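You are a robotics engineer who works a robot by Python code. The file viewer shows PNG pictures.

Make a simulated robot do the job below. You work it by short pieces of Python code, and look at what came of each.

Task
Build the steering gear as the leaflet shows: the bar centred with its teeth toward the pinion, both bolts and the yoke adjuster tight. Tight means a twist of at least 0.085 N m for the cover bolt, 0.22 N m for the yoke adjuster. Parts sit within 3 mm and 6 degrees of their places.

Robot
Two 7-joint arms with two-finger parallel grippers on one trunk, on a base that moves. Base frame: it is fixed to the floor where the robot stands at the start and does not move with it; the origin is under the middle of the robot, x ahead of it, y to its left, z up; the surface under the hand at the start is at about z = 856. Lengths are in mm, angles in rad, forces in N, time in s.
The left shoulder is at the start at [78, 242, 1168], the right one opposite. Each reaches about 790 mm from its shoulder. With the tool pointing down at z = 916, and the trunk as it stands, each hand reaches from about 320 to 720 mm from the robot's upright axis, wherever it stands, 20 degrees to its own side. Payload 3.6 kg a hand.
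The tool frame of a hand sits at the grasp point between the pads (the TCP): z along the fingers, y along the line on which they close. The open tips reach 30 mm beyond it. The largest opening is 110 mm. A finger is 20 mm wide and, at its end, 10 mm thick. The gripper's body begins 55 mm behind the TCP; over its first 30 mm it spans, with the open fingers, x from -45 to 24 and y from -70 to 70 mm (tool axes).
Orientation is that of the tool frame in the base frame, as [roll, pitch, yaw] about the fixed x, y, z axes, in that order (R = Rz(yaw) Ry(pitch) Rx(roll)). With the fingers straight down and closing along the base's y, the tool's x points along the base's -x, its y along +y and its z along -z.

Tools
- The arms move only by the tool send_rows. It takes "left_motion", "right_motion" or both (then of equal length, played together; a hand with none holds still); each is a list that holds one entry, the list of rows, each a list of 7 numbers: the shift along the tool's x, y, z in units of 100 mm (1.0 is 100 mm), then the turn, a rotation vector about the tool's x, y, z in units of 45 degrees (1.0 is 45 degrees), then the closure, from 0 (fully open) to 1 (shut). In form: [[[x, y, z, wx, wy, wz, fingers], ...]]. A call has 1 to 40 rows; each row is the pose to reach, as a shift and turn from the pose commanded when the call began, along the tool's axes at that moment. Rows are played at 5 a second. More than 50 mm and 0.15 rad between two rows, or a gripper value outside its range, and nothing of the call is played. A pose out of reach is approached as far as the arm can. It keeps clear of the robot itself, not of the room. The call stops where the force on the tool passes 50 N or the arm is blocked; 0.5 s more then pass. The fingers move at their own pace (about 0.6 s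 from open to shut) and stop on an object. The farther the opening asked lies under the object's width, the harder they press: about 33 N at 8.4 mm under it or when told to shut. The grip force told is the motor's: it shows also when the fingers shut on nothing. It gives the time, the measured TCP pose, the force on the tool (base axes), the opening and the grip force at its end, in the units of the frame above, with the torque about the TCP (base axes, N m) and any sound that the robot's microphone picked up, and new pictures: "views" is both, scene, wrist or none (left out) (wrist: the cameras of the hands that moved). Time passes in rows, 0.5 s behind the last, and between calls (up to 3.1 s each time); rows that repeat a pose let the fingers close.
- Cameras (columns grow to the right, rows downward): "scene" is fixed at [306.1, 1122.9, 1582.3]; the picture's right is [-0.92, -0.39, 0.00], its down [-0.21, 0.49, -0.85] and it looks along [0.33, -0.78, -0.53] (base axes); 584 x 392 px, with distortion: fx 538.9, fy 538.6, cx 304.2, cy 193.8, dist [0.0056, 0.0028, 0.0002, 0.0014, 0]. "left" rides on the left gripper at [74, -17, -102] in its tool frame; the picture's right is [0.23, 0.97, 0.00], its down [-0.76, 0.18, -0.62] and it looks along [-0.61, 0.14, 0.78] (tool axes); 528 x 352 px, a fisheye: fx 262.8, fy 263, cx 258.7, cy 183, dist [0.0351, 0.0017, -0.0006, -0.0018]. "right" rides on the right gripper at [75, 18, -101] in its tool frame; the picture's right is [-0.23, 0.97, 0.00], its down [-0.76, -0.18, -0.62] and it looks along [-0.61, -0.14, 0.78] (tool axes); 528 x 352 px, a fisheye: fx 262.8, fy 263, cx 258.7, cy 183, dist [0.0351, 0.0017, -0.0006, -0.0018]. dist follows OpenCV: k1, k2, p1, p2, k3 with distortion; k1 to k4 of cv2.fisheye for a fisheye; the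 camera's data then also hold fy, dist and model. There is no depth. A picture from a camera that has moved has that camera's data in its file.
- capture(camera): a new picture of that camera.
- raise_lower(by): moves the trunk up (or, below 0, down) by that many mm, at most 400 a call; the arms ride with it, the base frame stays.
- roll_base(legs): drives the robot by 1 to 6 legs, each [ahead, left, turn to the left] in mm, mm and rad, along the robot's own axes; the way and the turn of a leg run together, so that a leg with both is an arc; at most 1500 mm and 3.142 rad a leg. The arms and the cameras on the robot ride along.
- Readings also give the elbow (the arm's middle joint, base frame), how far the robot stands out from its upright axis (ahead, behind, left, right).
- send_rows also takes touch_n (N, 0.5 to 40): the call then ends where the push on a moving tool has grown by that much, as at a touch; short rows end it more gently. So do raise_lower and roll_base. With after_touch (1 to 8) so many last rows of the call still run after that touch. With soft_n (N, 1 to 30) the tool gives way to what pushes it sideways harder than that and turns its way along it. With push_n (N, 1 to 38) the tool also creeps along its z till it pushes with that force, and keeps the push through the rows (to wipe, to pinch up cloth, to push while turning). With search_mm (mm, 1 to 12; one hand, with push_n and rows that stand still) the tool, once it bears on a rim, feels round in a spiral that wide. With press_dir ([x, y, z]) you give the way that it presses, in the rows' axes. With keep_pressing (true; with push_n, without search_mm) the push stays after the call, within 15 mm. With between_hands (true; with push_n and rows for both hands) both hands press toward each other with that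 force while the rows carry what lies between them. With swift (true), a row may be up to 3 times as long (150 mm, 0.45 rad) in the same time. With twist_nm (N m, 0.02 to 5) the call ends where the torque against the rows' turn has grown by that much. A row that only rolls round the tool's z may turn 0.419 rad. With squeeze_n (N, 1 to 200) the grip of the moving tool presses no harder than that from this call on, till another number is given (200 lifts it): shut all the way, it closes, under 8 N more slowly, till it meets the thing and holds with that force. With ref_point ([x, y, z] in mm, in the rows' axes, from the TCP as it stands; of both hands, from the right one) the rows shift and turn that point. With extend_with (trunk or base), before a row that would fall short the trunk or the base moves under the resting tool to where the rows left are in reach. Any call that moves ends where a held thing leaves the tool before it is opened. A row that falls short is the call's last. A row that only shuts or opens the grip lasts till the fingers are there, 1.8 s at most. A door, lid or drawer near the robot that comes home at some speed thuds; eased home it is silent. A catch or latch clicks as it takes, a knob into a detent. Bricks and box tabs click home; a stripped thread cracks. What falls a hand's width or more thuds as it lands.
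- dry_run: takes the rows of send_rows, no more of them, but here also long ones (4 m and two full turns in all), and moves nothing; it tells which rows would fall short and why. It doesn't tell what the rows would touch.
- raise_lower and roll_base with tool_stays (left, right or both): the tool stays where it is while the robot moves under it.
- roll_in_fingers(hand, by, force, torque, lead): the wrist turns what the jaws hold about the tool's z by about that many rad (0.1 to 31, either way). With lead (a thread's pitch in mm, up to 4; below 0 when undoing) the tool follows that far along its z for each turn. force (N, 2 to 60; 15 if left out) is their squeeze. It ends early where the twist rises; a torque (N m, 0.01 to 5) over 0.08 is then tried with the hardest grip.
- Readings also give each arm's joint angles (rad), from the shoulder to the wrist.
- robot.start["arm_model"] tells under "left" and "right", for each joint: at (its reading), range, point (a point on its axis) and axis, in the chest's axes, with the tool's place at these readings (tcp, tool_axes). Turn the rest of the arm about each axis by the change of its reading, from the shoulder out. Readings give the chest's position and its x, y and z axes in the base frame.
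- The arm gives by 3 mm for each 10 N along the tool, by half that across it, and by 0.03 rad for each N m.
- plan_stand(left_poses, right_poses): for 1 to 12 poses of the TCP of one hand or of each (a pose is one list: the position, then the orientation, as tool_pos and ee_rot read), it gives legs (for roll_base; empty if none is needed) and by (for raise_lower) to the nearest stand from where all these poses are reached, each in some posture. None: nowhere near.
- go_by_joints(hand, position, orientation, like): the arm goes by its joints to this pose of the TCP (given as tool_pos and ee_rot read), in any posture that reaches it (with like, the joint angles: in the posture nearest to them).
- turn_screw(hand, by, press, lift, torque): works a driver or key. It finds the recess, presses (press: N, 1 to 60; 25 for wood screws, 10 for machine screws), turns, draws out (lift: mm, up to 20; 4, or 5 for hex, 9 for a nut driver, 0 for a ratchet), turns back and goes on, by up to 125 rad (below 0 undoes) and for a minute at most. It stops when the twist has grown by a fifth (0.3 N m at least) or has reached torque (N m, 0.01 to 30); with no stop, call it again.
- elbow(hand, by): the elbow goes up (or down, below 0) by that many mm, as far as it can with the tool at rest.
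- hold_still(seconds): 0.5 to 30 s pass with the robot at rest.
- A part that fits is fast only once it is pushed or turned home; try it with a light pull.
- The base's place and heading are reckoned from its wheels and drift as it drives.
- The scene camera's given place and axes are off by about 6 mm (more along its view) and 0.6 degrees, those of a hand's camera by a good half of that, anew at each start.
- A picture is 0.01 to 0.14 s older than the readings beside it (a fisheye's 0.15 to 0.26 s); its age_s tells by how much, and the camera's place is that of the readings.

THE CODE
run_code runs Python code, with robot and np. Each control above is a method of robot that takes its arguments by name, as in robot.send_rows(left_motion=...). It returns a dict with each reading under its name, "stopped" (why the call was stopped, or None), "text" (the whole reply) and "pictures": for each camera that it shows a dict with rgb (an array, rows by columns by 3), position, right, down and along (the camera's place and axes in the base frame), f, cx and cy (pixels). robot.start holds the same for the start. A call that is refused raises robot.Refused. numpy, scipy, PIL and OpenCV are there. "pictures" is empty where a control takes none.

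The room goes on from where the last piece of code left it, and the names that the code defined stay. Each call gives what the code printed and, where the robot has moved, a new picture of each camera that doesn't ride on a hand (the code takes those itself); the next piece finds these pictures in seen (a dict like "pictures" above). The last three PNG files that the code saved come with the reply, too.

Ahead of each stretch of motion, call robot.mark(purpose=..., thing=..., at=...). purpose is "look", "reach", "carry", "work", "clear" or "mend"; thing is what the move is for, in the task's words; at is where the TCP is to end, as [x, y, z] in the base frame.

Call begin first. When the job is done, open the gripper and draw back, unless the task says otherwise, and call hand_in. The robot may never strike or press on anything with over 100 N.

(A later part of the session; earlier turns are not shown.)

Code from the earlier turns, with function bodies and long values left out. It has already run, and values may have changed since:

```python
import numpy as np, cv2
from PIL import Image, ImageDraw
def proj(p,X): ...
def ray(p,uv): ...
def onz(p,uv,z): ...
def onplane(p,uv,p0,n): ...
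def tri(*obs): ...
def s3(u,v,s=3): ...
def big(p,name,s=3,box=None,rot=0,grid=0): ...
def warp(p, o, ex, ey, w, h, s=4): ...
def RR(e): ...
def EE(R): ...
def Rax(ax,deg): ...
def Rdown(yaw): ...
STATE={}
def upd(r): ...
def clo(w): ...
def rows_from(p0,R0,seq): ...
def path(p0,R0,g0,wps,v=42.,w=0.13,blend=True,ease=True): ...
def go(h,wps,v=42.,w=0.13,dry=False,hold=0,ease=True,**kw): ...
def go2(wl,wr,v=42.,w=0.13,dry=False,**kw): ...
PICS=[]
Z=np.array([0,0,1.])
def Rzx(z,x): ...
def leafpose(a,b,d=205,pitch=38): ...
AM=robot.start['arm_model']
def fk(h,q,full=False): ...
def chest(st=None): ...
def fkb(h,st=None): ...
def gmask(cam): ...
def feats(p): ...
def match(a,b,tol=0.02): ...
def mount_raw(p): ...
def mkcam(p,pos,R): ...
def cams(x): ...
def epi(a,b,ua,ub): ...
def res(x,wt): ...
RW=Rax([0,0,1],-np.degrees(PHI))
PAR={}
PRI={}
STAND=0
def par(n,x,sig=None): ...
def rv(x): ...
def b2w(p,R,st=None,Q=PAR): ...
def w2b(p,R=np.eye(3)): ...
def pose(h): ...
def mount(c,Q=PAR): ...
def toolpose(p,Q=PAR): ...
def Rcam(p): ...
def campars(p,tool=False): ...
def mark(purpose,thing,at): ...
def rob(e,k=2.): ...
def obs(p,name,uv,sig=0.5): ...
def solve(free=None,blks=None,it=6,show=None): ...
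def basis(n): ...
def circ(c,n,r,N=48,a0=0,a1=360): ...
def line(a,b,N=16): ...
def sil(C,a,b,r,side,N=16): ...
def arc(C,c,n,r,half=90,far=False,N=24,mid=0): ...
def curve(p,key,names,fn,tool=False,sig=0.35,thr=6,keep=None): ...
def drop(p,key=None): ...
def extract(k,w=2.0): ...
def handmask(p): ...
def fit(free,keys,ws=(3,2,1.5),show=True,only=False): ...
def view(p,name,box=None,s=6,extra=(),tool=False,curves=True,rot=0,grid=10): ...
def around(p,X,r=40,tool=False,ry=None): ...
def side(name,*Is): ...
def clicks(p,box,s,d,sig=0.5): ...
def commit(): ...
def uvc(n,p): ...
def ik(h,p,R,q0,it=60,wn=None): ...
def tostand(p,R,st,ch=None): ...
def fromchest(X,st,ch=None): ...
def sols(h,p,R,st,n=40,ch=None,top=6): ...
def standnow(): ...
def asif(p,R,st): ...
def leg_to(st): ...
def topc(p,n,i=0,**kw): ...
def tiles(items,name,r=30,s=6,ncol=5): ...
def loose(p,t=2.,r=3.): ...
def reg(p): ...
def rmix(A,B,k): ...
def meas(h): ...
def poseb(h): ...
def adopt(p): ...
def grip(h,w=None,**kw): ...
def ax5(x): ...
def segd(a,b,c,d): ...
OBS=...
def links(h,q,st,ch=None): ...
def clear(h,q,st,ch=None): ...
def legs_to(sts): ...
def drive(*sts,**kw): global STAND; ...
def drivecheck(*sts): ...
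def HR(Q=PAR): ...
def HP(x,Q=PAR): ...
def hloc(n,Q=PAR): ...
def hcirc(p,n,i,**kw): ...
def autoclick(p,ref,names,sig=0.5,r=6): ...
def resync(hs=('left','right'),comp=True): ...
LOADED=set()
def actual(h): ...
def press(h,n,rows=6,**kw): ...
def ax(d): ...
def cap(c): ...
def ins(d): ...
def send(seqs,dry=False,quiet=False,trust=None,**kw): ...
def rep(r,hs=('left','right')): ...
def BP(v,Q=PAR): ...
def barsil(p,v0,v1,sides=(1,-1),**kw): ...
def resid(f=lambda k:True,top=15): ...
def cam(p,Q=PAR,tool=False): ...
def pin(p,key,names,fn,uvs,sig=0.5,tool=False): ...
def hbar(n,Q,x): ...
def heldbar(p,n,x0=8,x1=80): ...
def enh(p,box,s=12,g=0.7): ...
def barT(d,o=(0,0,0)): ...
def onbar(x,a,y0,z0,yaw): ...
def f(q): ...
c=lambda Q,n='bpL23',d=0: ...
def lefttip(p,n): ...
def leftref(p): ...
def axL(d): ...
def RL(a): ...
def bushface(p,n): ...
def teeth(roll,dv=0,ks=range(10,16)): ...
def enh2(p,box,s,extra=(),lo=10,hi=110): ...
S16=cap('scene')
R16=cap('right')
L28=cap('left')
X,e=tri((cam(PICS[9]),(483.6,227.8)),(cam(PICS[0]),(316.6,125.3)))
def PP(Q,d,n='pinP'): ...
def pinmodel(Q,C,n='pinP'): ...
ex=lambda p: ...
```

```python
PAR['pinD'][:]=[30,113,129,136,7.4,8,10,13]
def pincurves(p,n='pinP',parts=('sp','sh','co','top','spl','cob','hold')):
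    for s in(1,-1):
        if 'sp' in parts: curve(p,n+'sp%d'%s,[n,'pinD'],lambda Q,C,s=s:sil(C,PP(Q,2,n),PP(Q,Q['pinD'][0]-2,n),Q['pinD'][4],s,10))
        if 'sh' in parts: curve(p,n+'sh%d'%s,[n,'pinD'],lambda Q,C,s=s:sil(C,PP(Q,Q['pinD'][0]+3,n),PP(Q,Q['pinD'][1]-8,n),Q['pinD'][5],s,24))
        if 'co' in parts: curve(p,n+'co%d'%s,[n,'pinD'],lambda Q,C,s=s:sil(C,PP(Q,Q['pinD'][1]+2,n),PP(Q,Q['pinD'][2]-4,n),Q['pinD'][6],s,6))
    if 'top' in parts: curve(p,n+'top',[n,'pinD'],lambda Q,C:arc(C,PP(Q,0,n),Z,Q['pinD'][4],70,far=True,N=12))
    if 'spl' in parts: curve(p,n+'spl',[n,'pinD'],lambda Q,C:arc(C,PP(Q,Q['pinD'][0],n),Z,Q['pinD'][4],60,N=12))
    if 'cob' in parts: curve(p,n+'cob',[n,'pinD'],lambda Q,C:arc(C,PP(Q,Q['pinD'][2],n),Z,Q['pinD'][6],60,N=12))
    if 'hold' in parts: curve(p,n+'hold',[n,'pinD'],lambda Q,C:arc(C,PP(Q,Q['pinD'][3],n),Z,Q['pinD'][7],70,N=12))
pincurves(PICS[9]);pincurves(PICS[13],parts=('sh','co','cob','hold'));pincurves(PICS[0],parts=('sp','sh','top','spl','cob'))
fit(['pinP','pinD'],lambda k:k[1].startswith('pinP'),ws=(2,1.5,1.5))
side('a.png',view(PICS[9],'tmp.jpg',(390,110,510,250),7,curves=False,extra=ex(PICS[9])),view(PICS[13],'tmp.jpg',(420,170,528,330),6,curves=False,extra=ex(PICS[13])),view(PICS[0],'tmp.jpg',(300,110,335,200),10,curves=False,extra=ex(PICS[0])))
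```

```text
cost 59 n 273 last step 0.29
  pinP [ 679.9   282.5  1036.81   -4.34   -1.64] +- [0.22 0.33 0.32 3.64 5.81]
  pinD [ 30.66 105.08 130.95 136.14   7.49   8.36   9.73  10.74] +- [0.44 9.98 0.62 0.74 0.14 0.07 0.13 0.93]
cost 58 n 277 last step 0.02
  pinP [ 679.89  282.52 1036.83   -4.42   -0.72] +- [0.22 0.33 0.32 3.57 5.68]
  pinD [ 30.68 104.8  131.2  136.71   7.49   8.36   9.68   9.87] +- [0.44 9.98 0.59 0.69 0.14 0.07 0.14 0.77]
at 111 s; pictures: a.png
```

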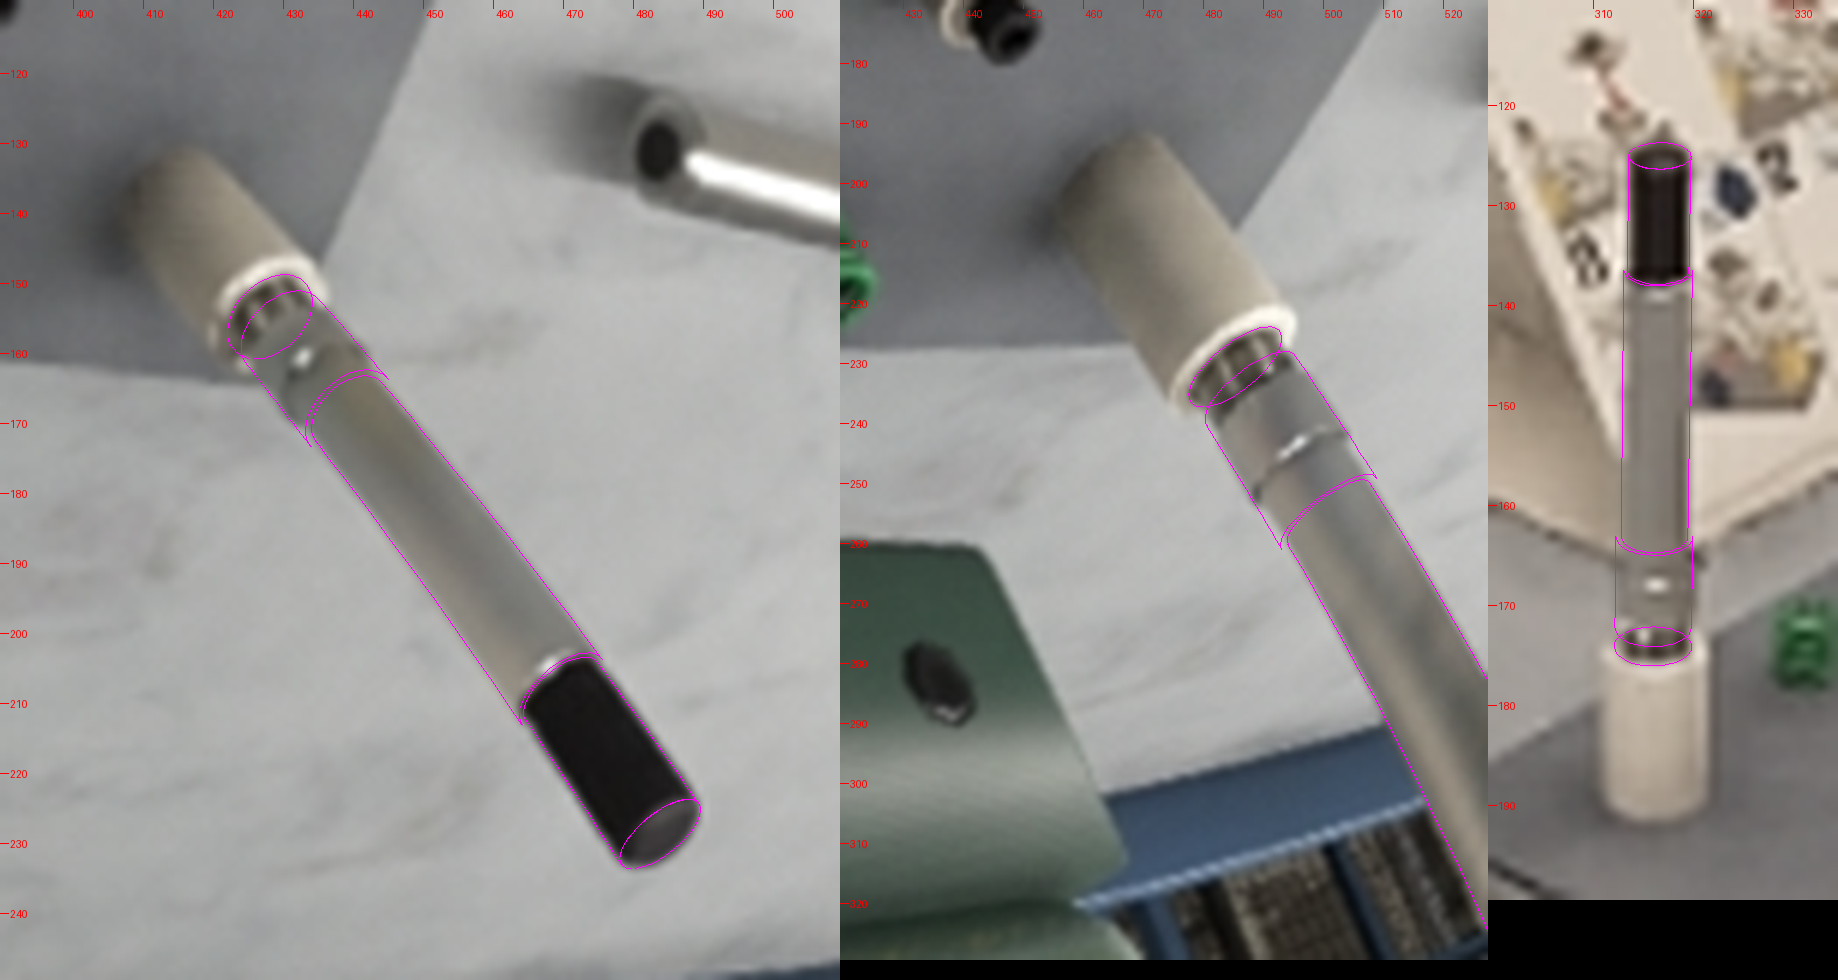

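```python
PAR['pinD'][1]=116;PRI['pinD'][0][1]=116;PRI['pinD'][1][1]=2
for h in('right',):
    print(np.array(AM[h]['range']).T)
    t,R,pts,axs=fk(h,AM[h]['at'],True);print(pts,t)
    print(np.linalg.norm(pts[3]-pts[1]),np.linalg.norm(pts[5]-pts[3]),np.linalg.norm(t-pts[5]))
print({k:v for k,v in STATE.items() if k not in('arm_model',)})
print(cam(S16)['position'],RW)
OBS['pinion']=([680,282.5,860],[680,282.5,1030],10)
```

```text
[[-1.15 -0.4  -2.57  0.03 -2.86 -2.86 -3.  ]
 [ 2.97  2.57  2.57  2.51  2.86  2.86  3.  ]]
[[  19.3 -173.7    0.2]
 [  19.3 -241.8    0.2]
 [  74.9 -285.8   61.2]
 [ 218.5 -363.7  209.2]
 [ 280.8 -300.3  247.1]
 [ 377.3 -134.8  287.8]
 [ 386.3 -134.8  233.5]] [ 408.2 -134.8  100.3]
313.40269622324564 289.46607745986404 190.02910303424576
{'stopped': None, 'time_s': 110.6, 'left_tool_pos': [723.4, 655.7, 943.9], 'left_ee_rot': [1.567, -0.99, -0.346], 'left_force': [-0.5, -0.2, -0.4], 'left_torque': [-0.19, 0.0, 0.24], 'left_width': 24.5, 'left_finger_force': 32.5, 'left_joint angles': [0.827, 0.534, -0.798, 1.422, 2.789, -1.473, 2.618], 'left_elbow': [545.7, 997.9, 952.7], 'right_tool_pos': [607.5, 265.8, 1020.7], 'right_ee_rot': [3.139, 0.002, 1.222], 'right_force': [-1.0, -0.7, 0.2], 'right_torque': [0.01, -0.01, -0.02], 'right_width': 44.3, 'right_finger_force': 0.0, 'right_joint angles': [1.916, 1.29, -1.607, 2.126, -2.145, 2.039, -1.176], 'right_elbow': [370.1, 96.8, 1180.1], 'trunk travel left (down, up)': [-278.0, 485.0], 'robot x, y, heading': [242.0, 652.3, -0.111], 'stands out': [584.0, 302.0, 462.0, 600.0], 'chest position': [301.6, 642.8, 1165.3], 'chest axes': [[0.9796, -0.1099, -0.1681], [0.1115, 0.9938, 0.0001], [0.1671, -0.0188, 0.9858]], "right joints allow a turn about the tool's z of": [4.712, -1.92], "left joints allow a turn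 about the tool's z of": [6.283, -0.349], 'left_mean force': [3.41, 7.02, -0.09], 'right_mean force': [0.88, -0.71, 0.31], 'stopped in row 3 (left hand)': 'it sank and bears again, or is held from two sides; the commanded pose is now the measured one', 'the left tool went since the first touch': [-1.1, -3.3, -0.7], 'stopped in row 27 (right hand)': "the force on the tool changed by as much as was asked; the commanded pose now lies on the row's line, as far along as the tool got"}
[-109.09 1166.79 1589.05] [[ 0.94 -0.35  0.  ]
 [ 0.35  0.94  0.  ]
 [ 0.    0.    1.  ]]
at 111 s; pictures: none, as the robot has not moved
```

```python
def Rt(az,tilt=0.):
    """tool down, tool x (camera side) toward azimuth az; tilt>0 swings the fingers toward that azimuth"""
    a=np.radians(az);t=np.radians(tilt);e=np.array([np.cos(a),np.sin(a),0])
    return Rzx(e*np.sin(t)-Z*np.cos(t),e*np.cos(t)+Z*np.sin(t))
ST=(-20,320,35)
T_=[('pinion',[680,282,1030],Rt(80)),('pin up',[680,282,1170],Rt(80)),('tower hi',[470,524,1175],Rt(80)),('bear',[670,116,885],Rt(0,30)),('gold',[379,138,890],Rt(0,30)),('gold v',[379,138,890],Rt(90)),('gold b',[385,138,890],Rt(150,30)),('dust',[670,-168,890],Rt(-25,30)),('orange',[691,-50,895],Rt(0)),('tower t',[462,511,1020],Rt(60,30)),('port',[375,523,945],Rt(0,90)),('port2',[320,523,945],Rt(0,90)),('key',[343,430,890],Rt(90))]
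for n,p,R in T_:
    print(n);sols('right',p,R,ST,n=25,top=2)
```

```text
pinion
   m 0.78 [ 1.98  1.   -1.79  1.3  -2.08  1.95 -1.13] elbow [ 479.   74. 1209.]
   m 0.76 [ 1.95  1.   -1.75  1.3  -2.1   1.97 -1.14] elbow [ 479.   74. 1205.]
pin up
   m 0.54 [ 2.28  0.86 -1.88  1.08 -2.17  2.32 -1.44] elbow [ 469.  102. 1277.]
   m 0.51 [ 2.26  0.86 -1.83  1.08 -2.22  2.35 -1.46] elbow [ 471.  102. 1273.]
tower hi
   m 0.65 [ 2.19  0.41 -1.62  1.39 -1.97  2.21 -0.56] elbow [ 458.  243. 1297.]
   m 0.58 [ 2.14  0.41 -1.55  1.39 -2.06  2.28 -0.58] elbow [ 462.  245. 1287.]
bear
   m 0.69 [-0.05  1.18  0.17  1.83  1.23 -1.48 -1.88] elbow [ 352.  -68. 1049.]
   m 0.68 [ 0.74  1.57 -0.97  1.83  1.25 -1.07 -1.71] elbow [ 384.  -73. 1157.]
gold
   none
gold v
   none
gold b
   m 0.28 [ 0.14  2.02 -0.79  2.23  2.49 -0.91  1.3 ] elbow [ 369.  -57. 1283.]
   m 0.28 [-0.58  0.95  0.66  2.23 -2.32  2.25 -2.5 ] elbow [ 254. -104. 1029.]
dust
   m 0.76 [ 1.22  1.81 -1.64  1.31  1.64 -0.73 -2.2 ] elbow [ 328. -110. 1188.]
   m 0.76 [ 0.93  1.81 -1.45  1.31  1.7  -0.64 -2.22] elbow [ 337. -103. 1203.]
orange
   m 0.85 [ 1.11  1.45 -1.14  0.96 -2.01  1.64 -0.39] elbow [ 407.  -50. 1140.]
   m 0.63 [ 1.75  1.45 -1.94  0.96 -1.82  1.54 -0.36] elbow [ 411.  -47. 1159.]
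tower t
   m 0.41 [ 2.11  0.71 -1.96  2.1   1.61 -1.19 -1.75] elbow [ 484.  156. 1252.]
   m 0.41 [ 1.77  0.76 -1.55  2.1  -2.4   1.52  0.52] elbow [ 496.  151. 1176.]
port
   m 0.39 [ 0.46 -0.01 -1.15  1.8  -0.54 -2.3  -1.09] elbow [251. 250. 874.]
   m 0.31 [ 0.58  0.04 -1.26  1.8   0.85  2.55  0.22] elbow [285. 258. 886.]
port2
   m 0.33 [ 0.44 -0.07 -1.27  1.78  0.68  2.53  0.19] elbow [232. 262. 873.]
   m 0.31 [ 0.36 -0.1  -1.21  1.78 -0.64 -2.36 -1.08] elbow [209. 255. 868.]
key
   m 0.29 [ 1.76  0.6  -1.92  2.22  1.83 -1.54 -2.01] elbow [ 495.  198. 1164.]
   m 0.29 [ 1.63  0.63 -1.78  2.22 -2.32  1.69  0.15] elbow [ 494.  189. 1134.]
at 111 s; pictures: none, as the robot has not moved
```

```python
ST=(-30,330,35)
mark('clear','bar',pose('left')[0])
r=grip('left',70)
L29=cap('left');R17=cap('right')
side('a.png',view(R16,'tmp.jpg',(180,0,280,100),8,curves=False),view(R17,'tmp.jpg',(180,0,280,100),8,curves=False))
side('b.png',view(L28,'tmp.jpg',(190,60,330,250),5,curves=False),view(L29,'tmp.jpg',(190,60,330,250),5,curves=False))
pl,Rl=asif([372,695,1060],Rt(-60,92),ST);pr,Rr=asif([668,285,1100],Rt(80),ST)
print(pl,pr,pose('left')[0],pose('right')[0])
p0,R0_=pose('left')
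wl=[(p0+R0_@[35,0,-20],R0_,None),(pl,Rl,clo(100))]
wr=[(pr,Rr,clo(40))]
go2(wl,wr,dry=True)
```

```text
[left] read [446.36 876.63 944.8 ] est [447.06 873.74 944.81] miss [-0.77  3.22 -0.01] [-0.26  0.07 -0.27] F [ 0.29 -0.3  -1.21]
t 111.3 stopped: None
  left F [-0.51 -0.62 -0.2 ] T [0.01 0.   0.02] w 69.5 gf 0.1 q [ 0.83  0.53 -0.8   1.42  2.8  -1.49  2.62]
[ 502.71  902.82 1060.  ] [ 636.75  415.22 1100.  ] [447.06 873.74 944.81] [ 478.49  471.62 1020.48]
every row is in reach
at 111 s; pictures: scene, a.png, b.png
```

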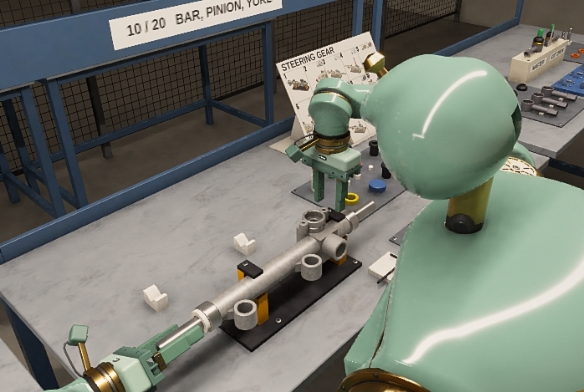

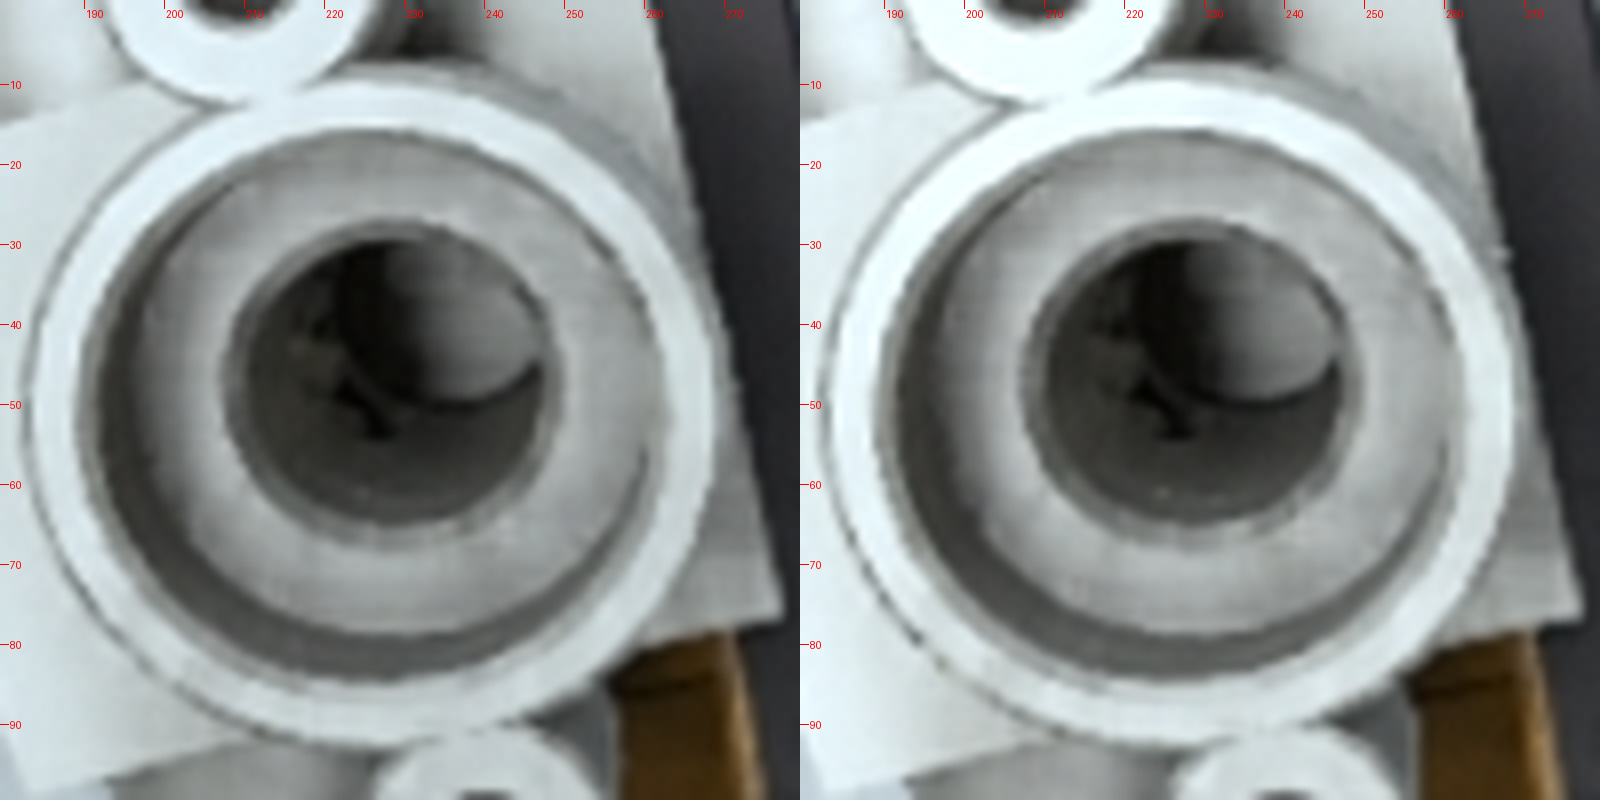

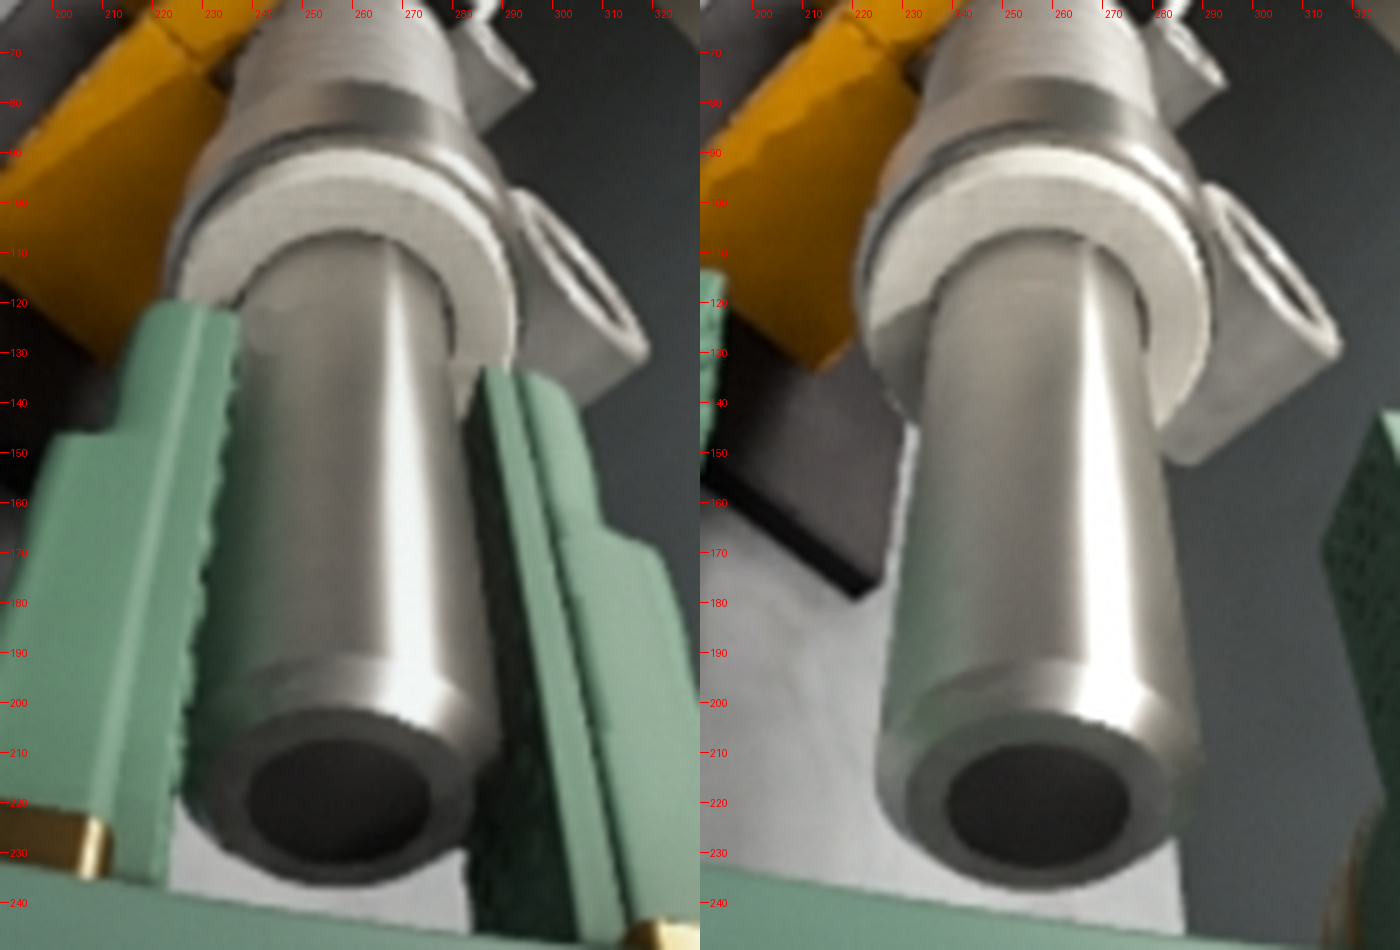

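```python
mark('clear','bar',pl)
r=go2(wl,wr)
print(STATE['left_elbow'],b2w(np.array(STATE['left_elbow']))[0])
drivecheck(ST)
```

```text
[left] read [ 502.58  904.72 1058.64] est [ 502.67  903.39 1059.59] miss [-0.13  1.9  -1.36] [-0.01  0.27 -0.09] F [ 0.29  0.64 -0.1 ]
  [right] read [ 635.93  412.56 1100.06] est [ 636.5   414.42 1100.02] miss [-0.83 -2.66  0.07] [-0.18  0.03  0.21] F [ 0.55  0.53 -0.3 ]
t 113.7 stopped: None
  left F [ 0.29  0.64 -0.1 ] T [-0.04  0.01  0.  ] w 99.8 gf 0.2 q [ 0.95  0.48 -0.58  1.44  2.66 -1.43  2.33]
  right F [ 0.55  0.53 -0.3 ] T [ 0.01 -0.01 -0.02] w 40.4 gf 0.1 q [ 2.07  0.98 -1.67  1.25 -2.26  2.25 -1.32]
Traceback (most recent call last):
  File "code95", line 4, in <module>
    print(STATE['left_elbow'],b2w(np.array(STATE['left_elbow']))[0])
                              ~~~^^^^^^^^^^^^^^^^^^^^^^^^^^^^^^^
TypeError: b2w() missing 1 required positional argument: 'R'
at 114 s; pictures: scene
```

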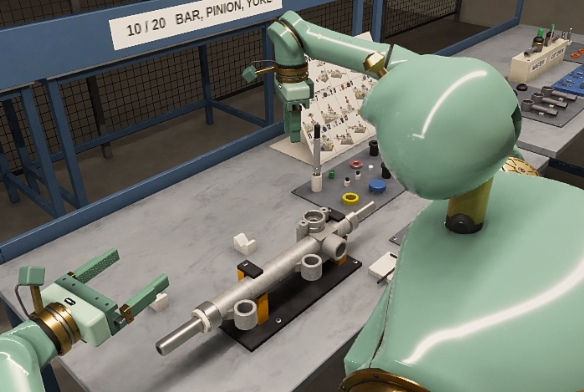

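```python
def W(p): return b2w(np.array(p,float),np.eye(3))[0]
print(W(STATE['left_elbow']),W(STATE['right_elbow']))
OBS['bar']=([452.5,350,945],[447,898,945],13)
OBS['leaflet']=([780,190,856],[890,190,1110],5)
drivecheck(ST)
print(legs_to([ST]))
S17=cap('scene');R18=cap('right');L30=cap('left')
side('a.png',big(L30,'tmp.jpg',1.8),big(R18,'tmp.jpg',1.8))
```

```text
[ 193.19 1133.9   979.59] [ 381.53  291.17 1225.1 ]
[ -2. 701.  15.] (99, 'palm', 'bar') (146, 'palm', 'pinion')
[ -5. 655.  17.] (89, 'palm', 'bar') (137, 'palm', 'pinion')
[ -9. 609.  20.] (79, 'wrist', 'bar') (131, 'palm', 'pinion')
[-12. 562.  22.] (70, 'wrist', 'bar') (125, 'palm', 'pinion')
[-16. 516.  25.] (69, 'wrist', 'bar') (121, 'palm', 'pinion')
[-19. 469.  27.] (77, 'wrist', 'bar') (117, 'palm', 'pinion')
[-23. 423.  30.] (73, 'palm', 'tube') (113, 'palm', 'pinion')
[-26. 376.  32.] (75, 'palm', 'tube') (111, 'palm', 'pinion')
[-30. 330.  35.] (73, 'palm', 'eyes') (110, 'palm', 'pinion')
[[-182.4324524153377, -326.9673761294254, 0.35705074418410854]]
at 114 s; pictures: a.png
```

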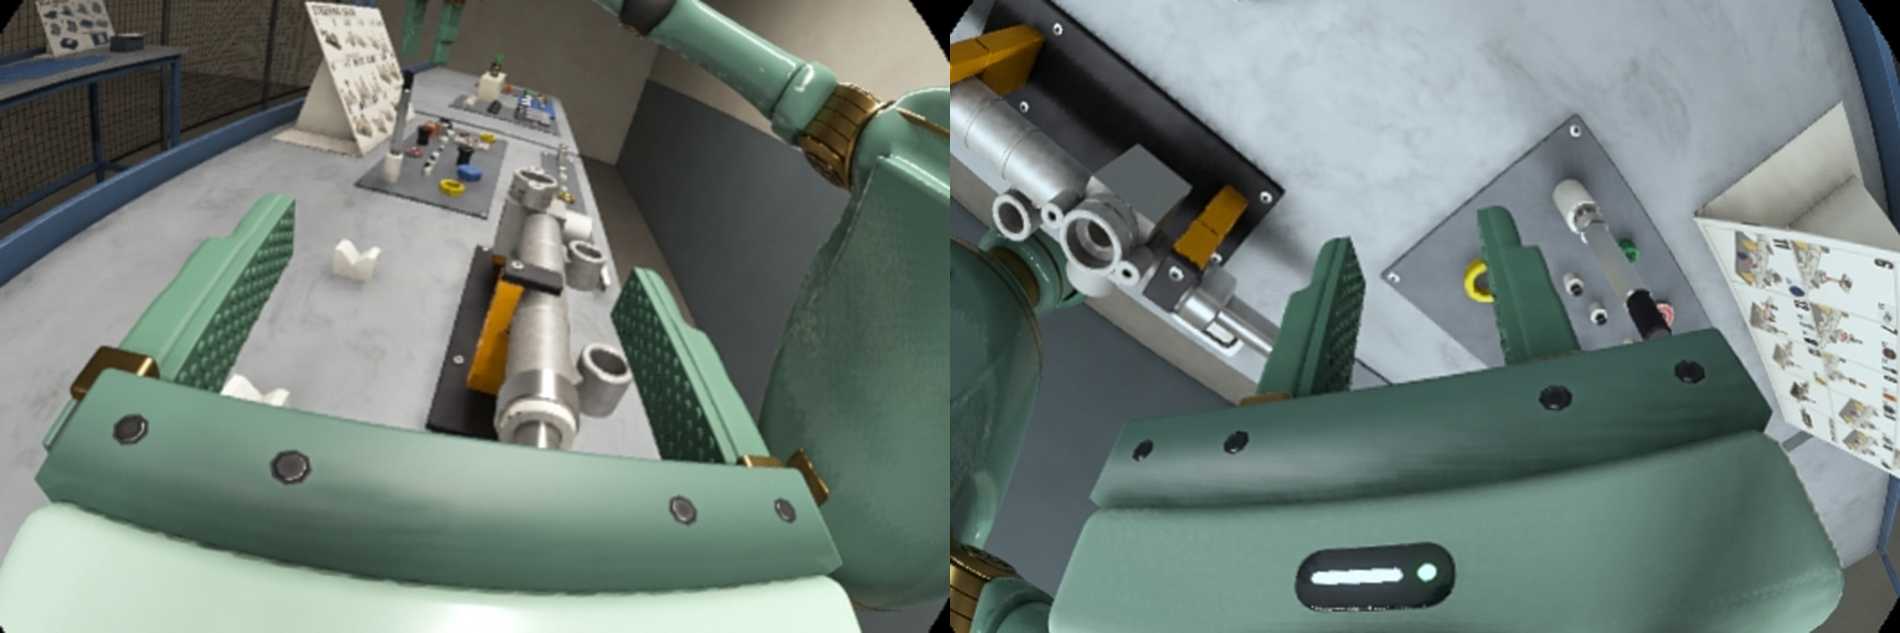

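```python
mark('reach','pinion',[668,285,1100])
r=drive(ST)
S18=cap('scene');R19=cap('right');L31=cap('left')
print(pose('left')[0],pose('right')[0])
LM=['t1sNL','t1sNR','t2sFL','t2sNL','psNR','psFR','psFL','psNL','csR','csL','holeL','holeR','tower','eye1','eye2','port','keyL','keyS','bolt1','bolt2','yel1','blue','b1','b2','bear','spring','pegA','pegB','pegC','gold','yoke','orange','cvN','cvF','cvC','seal','dust','yel2']
def lm(p,name,s=3,box=None,names=None):
    I=view(p,'tmp.jpg',box,s,curves=False);D=ImageDraw.Draw(I);b=np.array(box[:2]) if box is not None else np.zeros(2);C=cam(p)
    for n in names or LM:
        if (PAR[n][:3]-C['position'])@C['R'][:,2]<=0: continue
        x,y=(proj(C,PAR[n][:3])[0]-b+.5)*s;D.ellipse([x-3,y-3,x+3,y+3],outline=(255,0,255));D.text((x+5,y-12),n,fill=(255,0,255))
    I.save(name);return I
lm(R19,'a.png');lm(L31,'b.png')
```

```text
t 116.7 stopped: None
  left F [ 0.   -0.85  0.1 ] T [ 0.02 -0.03  0.02] w 99.8 gf 0.0 q [ 0.95  0.48 -0.58  1.44  2.66 -1.43  2.33]
  right F [-0.56  0.64  0.1 ] T [0.01 0.01 0.01] w 40.4 gf 0.0 q [ 2.07  0.98 -1.67  1.25 -2.26  2.25 -1.32]
stand [-37.17 332.54  34.48]
[ 371.18  699.96 1059.49] [ 664.96  281.6  1098.31]
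at 117 s; pictures: scene, a.png, b.png
```

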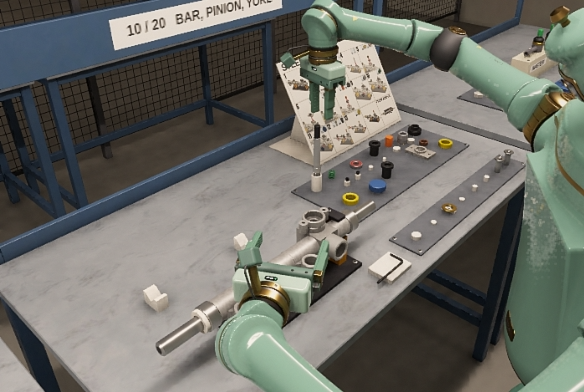

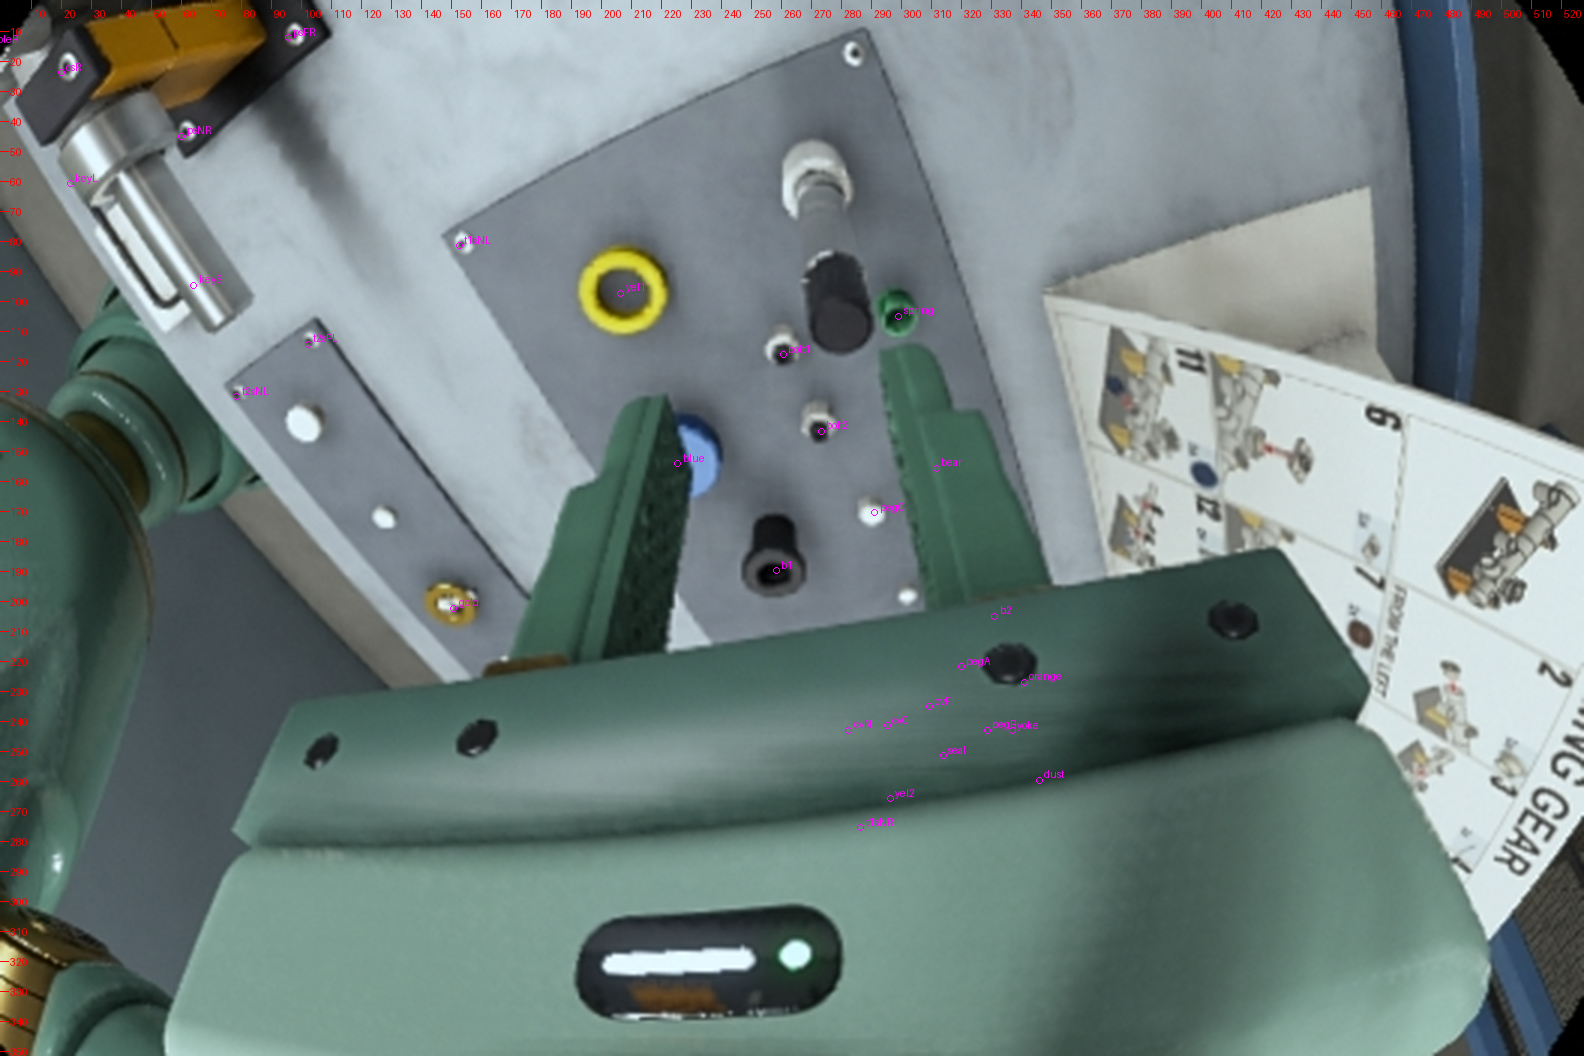

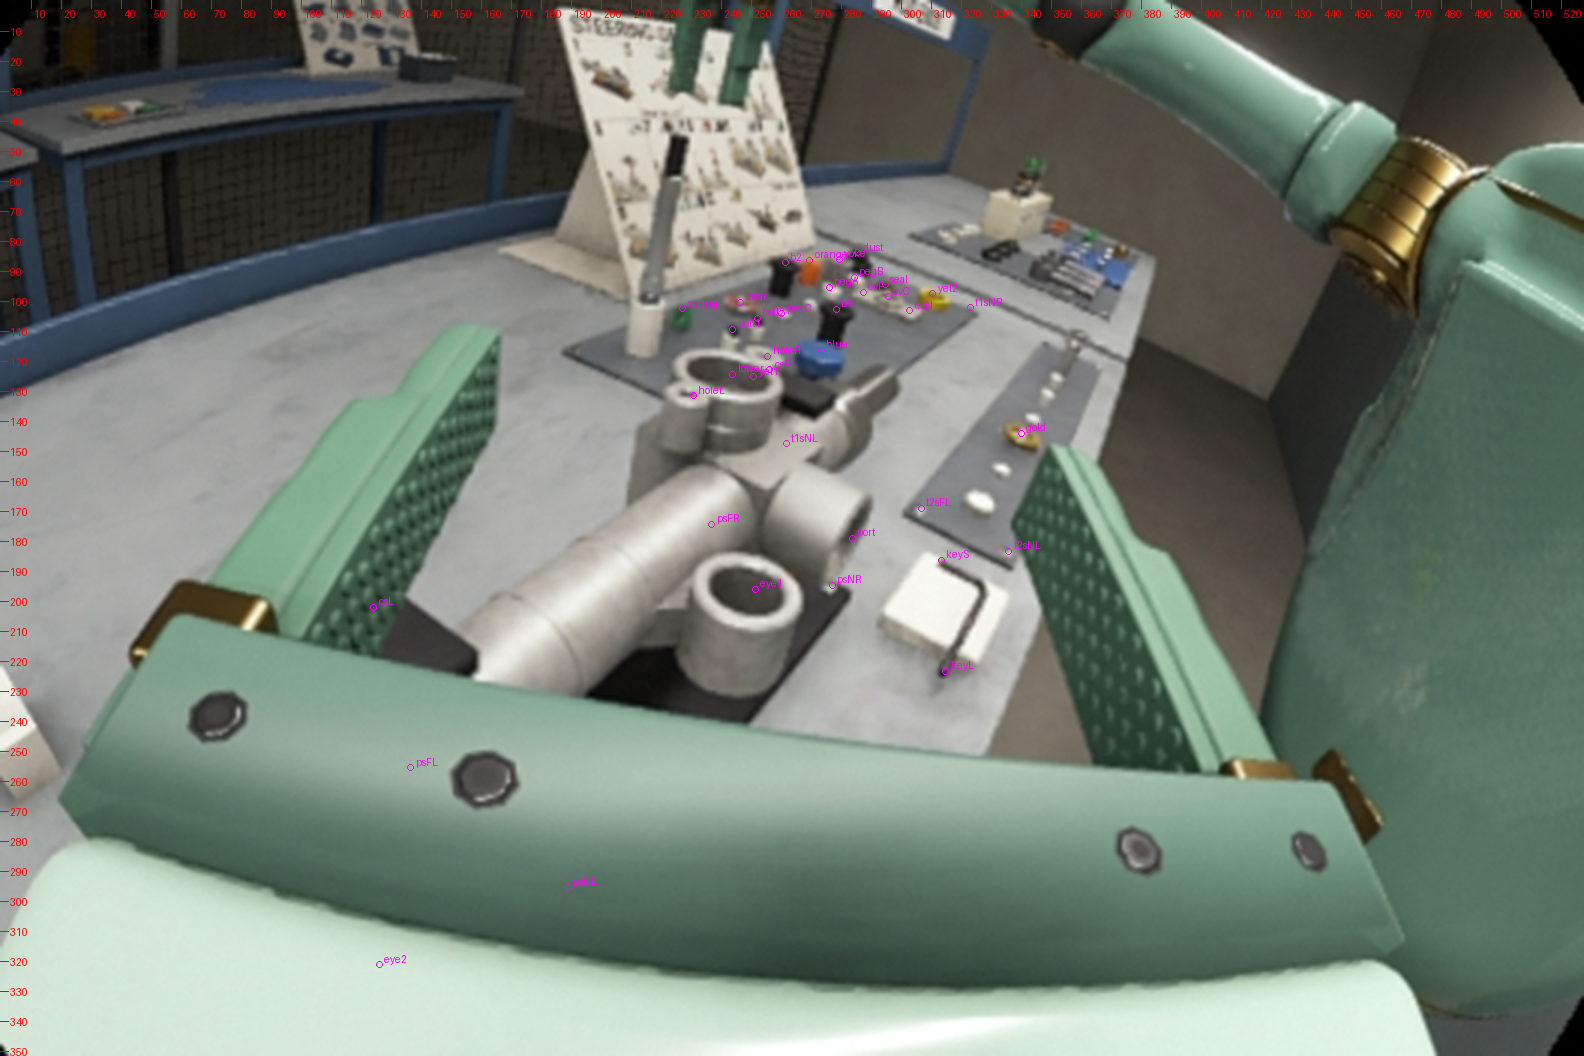

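```python
print(STAND)
clicks(R19,(0,0),3,dict(t1sNL=(463,242),t2sFL=(312,339),t2sNL=(237,391),psNR=(187,131),psFR=(295,35),csR=(68,66),pegC=(871,511),bolt1=(784,351),bolt2=(819,430),b1=(773,572),gold=(451,603)),0.6)
clicks(L31,(0,0),3,dict(holeL=(688,393),tower=(727,372),eye1=(748,586),keyL=(945,672)),1.0)
commit();loose(R19,1.2,2.5);loose(L31,1.2,2.5)
solve(['d3','e%d'%R19['id'],'e%d'%L31['id']],show=['d3','e%d'%R19['id'],'e%d'%L31['id']])
topc(R19,'yel1',1);topc(L31,'tower',0);topc(L31,'tower',1);topc(L31,'eye1',0);topc(L31,'eye1',1)
pincurves(R19,parts=('sp','sh','top','spl'));pincurves(L31,parts=('sp','sh','spl'))
curve(R19,'pinPtopc',['pinP','pinD'],lambda Q,C:arc(C,PP(Q,0),Z,Q['pinD'][4],70,N=12),thr=3)
ids=(R19['id'],L31['id'])
fit(['d3','pinP','pinD']+['e%d'%i for i in ids],lambda k:k[0] in ids,ws=(2.5,2,1.5))
for i in ids: print(PAR['e%d'%i])
side('a.png',view(R19,'tmp.jpg',(180,30,320,130),7),view(L31,'tmp.jpg',(200,30,290,220),4))
```

```text
3
cost 12 n 30 last step 0.00
  d3 [ 4.    5.94  0.4   1.18 -0.13 13.11] +- [1.05 1.19 0.46 0.69 0.69 2.82]
  e73 [-0.2  -0.18  2.13  0.32  1.52  0.51] +- [1.01 1.06 0.7  2.21 2.05 2.24]
  e74 [ 0.2   0.18 -0.53  0.47 -0.35  0.18] +- [1.02 1.07 0.91 2.35 2.42 2.39]
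cost 169 n 625 last step 0.02
  d3 [ 4.75  5.73  0.36  1.13 -0.13 14.42] +- [0.93 0.93 0.44 0.67 0.67 1.75]
  pinP [ 679.91  282.52 1036.81   -3.55   -0.35] +- [0.17 0.25 0.28 2.28 3.8 ]
  pinD [ 30.61 115.9  131.13 136.68   7.52   8.35   9.68   9.81] +- [0.38 1.98 0.48 0.65 0.07 0.07 0.14 0.75]
[-0.8   0.73  1.84 -0.11  1.84  1.23]
[ 0.8  -0.74 -0.48  0.39 -0.72 -0.67]
at 117 s; pictures: a.png
```

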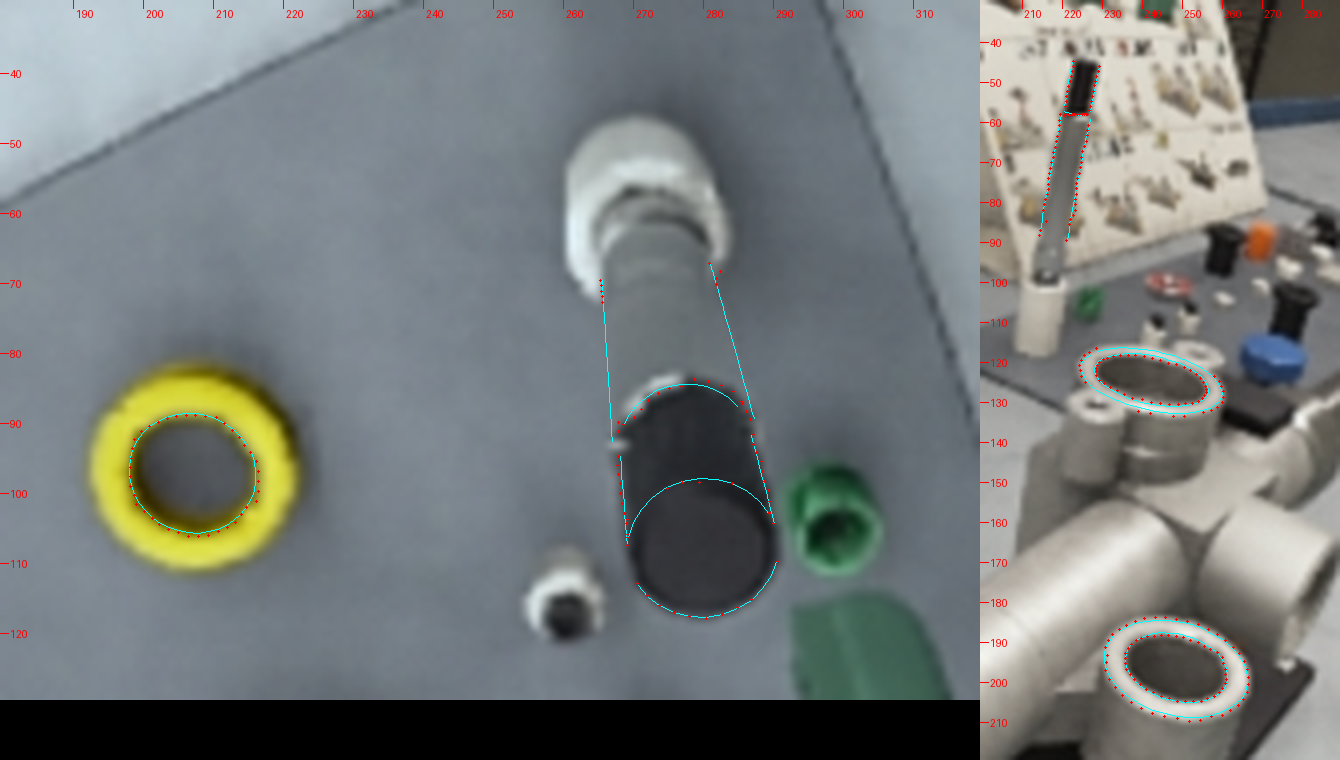

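```python
adopt(R19);adopt(L31)
Rp=Rt(80);c=PP(PAR,42)
print(pose('right')[0],c)
mark('reach','pinion',c)
r=go('right',[(c+[0,0,80],Rp,None),(c,Rp,clo(34))],v=35)
R20=cap('right')
view(R20,'a.png',(180,0,340,260),4,curves=False,extra=pinmodel(PAR,cam(R20)))
```

```text
[ 665.14  283.52 1100.4 ] [680.06 282.53 994.81]
  [right] read [680.5  283.91 992.86] est [680.19 282.95 994.23] miss [ 0.46  1.37 -1.95] [-0.1   0.06 -0.26] F [ 0.17 -1.01  0.1 ]
t 118.1 stopped: None
  right F [ 0.17 -1.01  0.1 ] T [-0.04 -0.03 -0.01] w 34.7 gf 0.0 q [ 1.8   1.   -1.59  1.25 -2.2   1.97 -1.17]
at 118 s; pictures: scene, a.png
```

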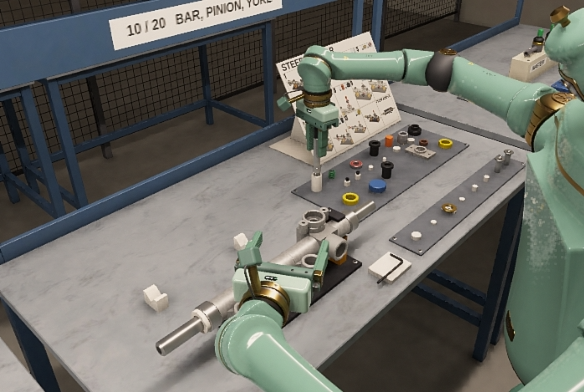

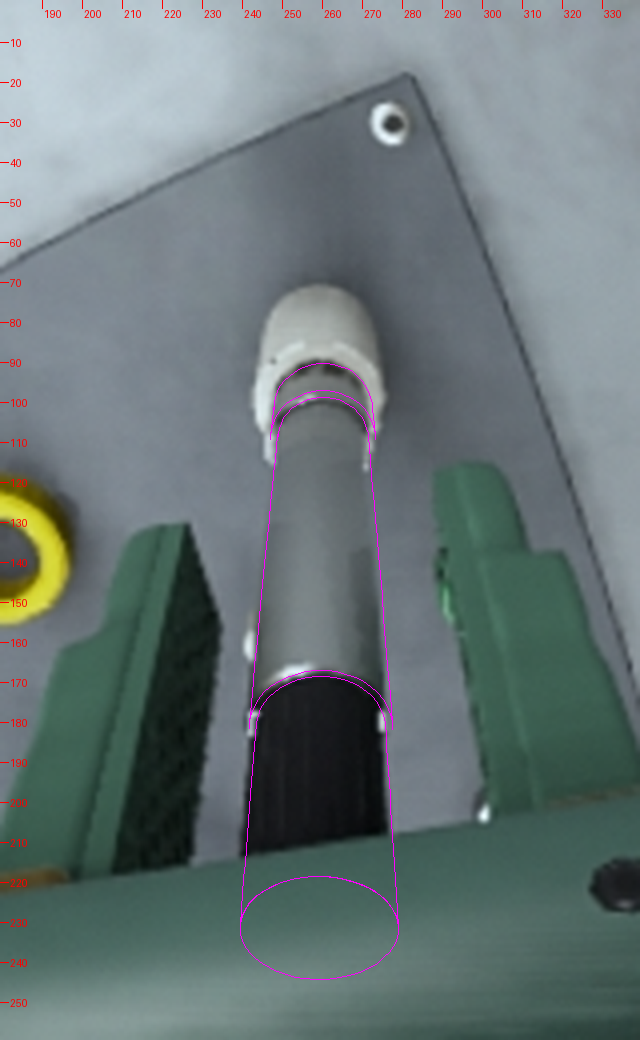

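```python
r=grip('right')
R21=cap('right')
print(STATE['right_width'])
TW=HP(hloc('tower'));print(TW)
if 13<STATE['right_width']<18.5:
    p,R=pose('right')
    mark('carry','pinion',TW+[0,0,155])
    r=go('right',[(p+[0,0,62],R,None),(p+[-25,30,130],R,None),(TW+[25,-30,165],R,None),(TW+[0,0,155],R,None)],v=40)
    LOADED.add('right')
R22=cap('right');L32=cap('left');S19=cap('scene')
side('a.png',view(R22,'tmp.jpg',(190,30,330,230),5,curves=False),view(L32,'tmp.jpg',(180,0,310,160),6,curves=False))
```

```text
[right] read [680.79 283.71 992.46] est [680.25 283.02 994.05] miss [ 0.62  0.75 -1.77] [-0.07  0.15 -0.1 ] F [-0.21  0.06  0.01]
t 118.7 stopped: None
  right F [-0.65 -0.25 -0.3 ] T [-0.07  0.09 -0.01] w 16.2 gf 32.5 q [ 1.8   1.   -1.59  1.25 -2.19  1.97 -1.17]
16.2
[470.69 523.8  991.76]
  [right] read [ 469.69  522.44 1145.5 ] est [ 470.39  523.39 1146.38] miss [-1.02 -1.34 -1.26] [-0.02 -0.01 -0.08] F [ 0.4  -0.49 -2.3 ]
t 121.8 stopped: None
  right F [ 0.4  -0.49 -2.3 ] T [-0.02  0.   -0.03] w 16.2 gf 33.6 q [ 2.03  0.44 -1.44  1.44 -2.22  2.36 -0.62]
at 122 s; pictures: scene, a.png
```

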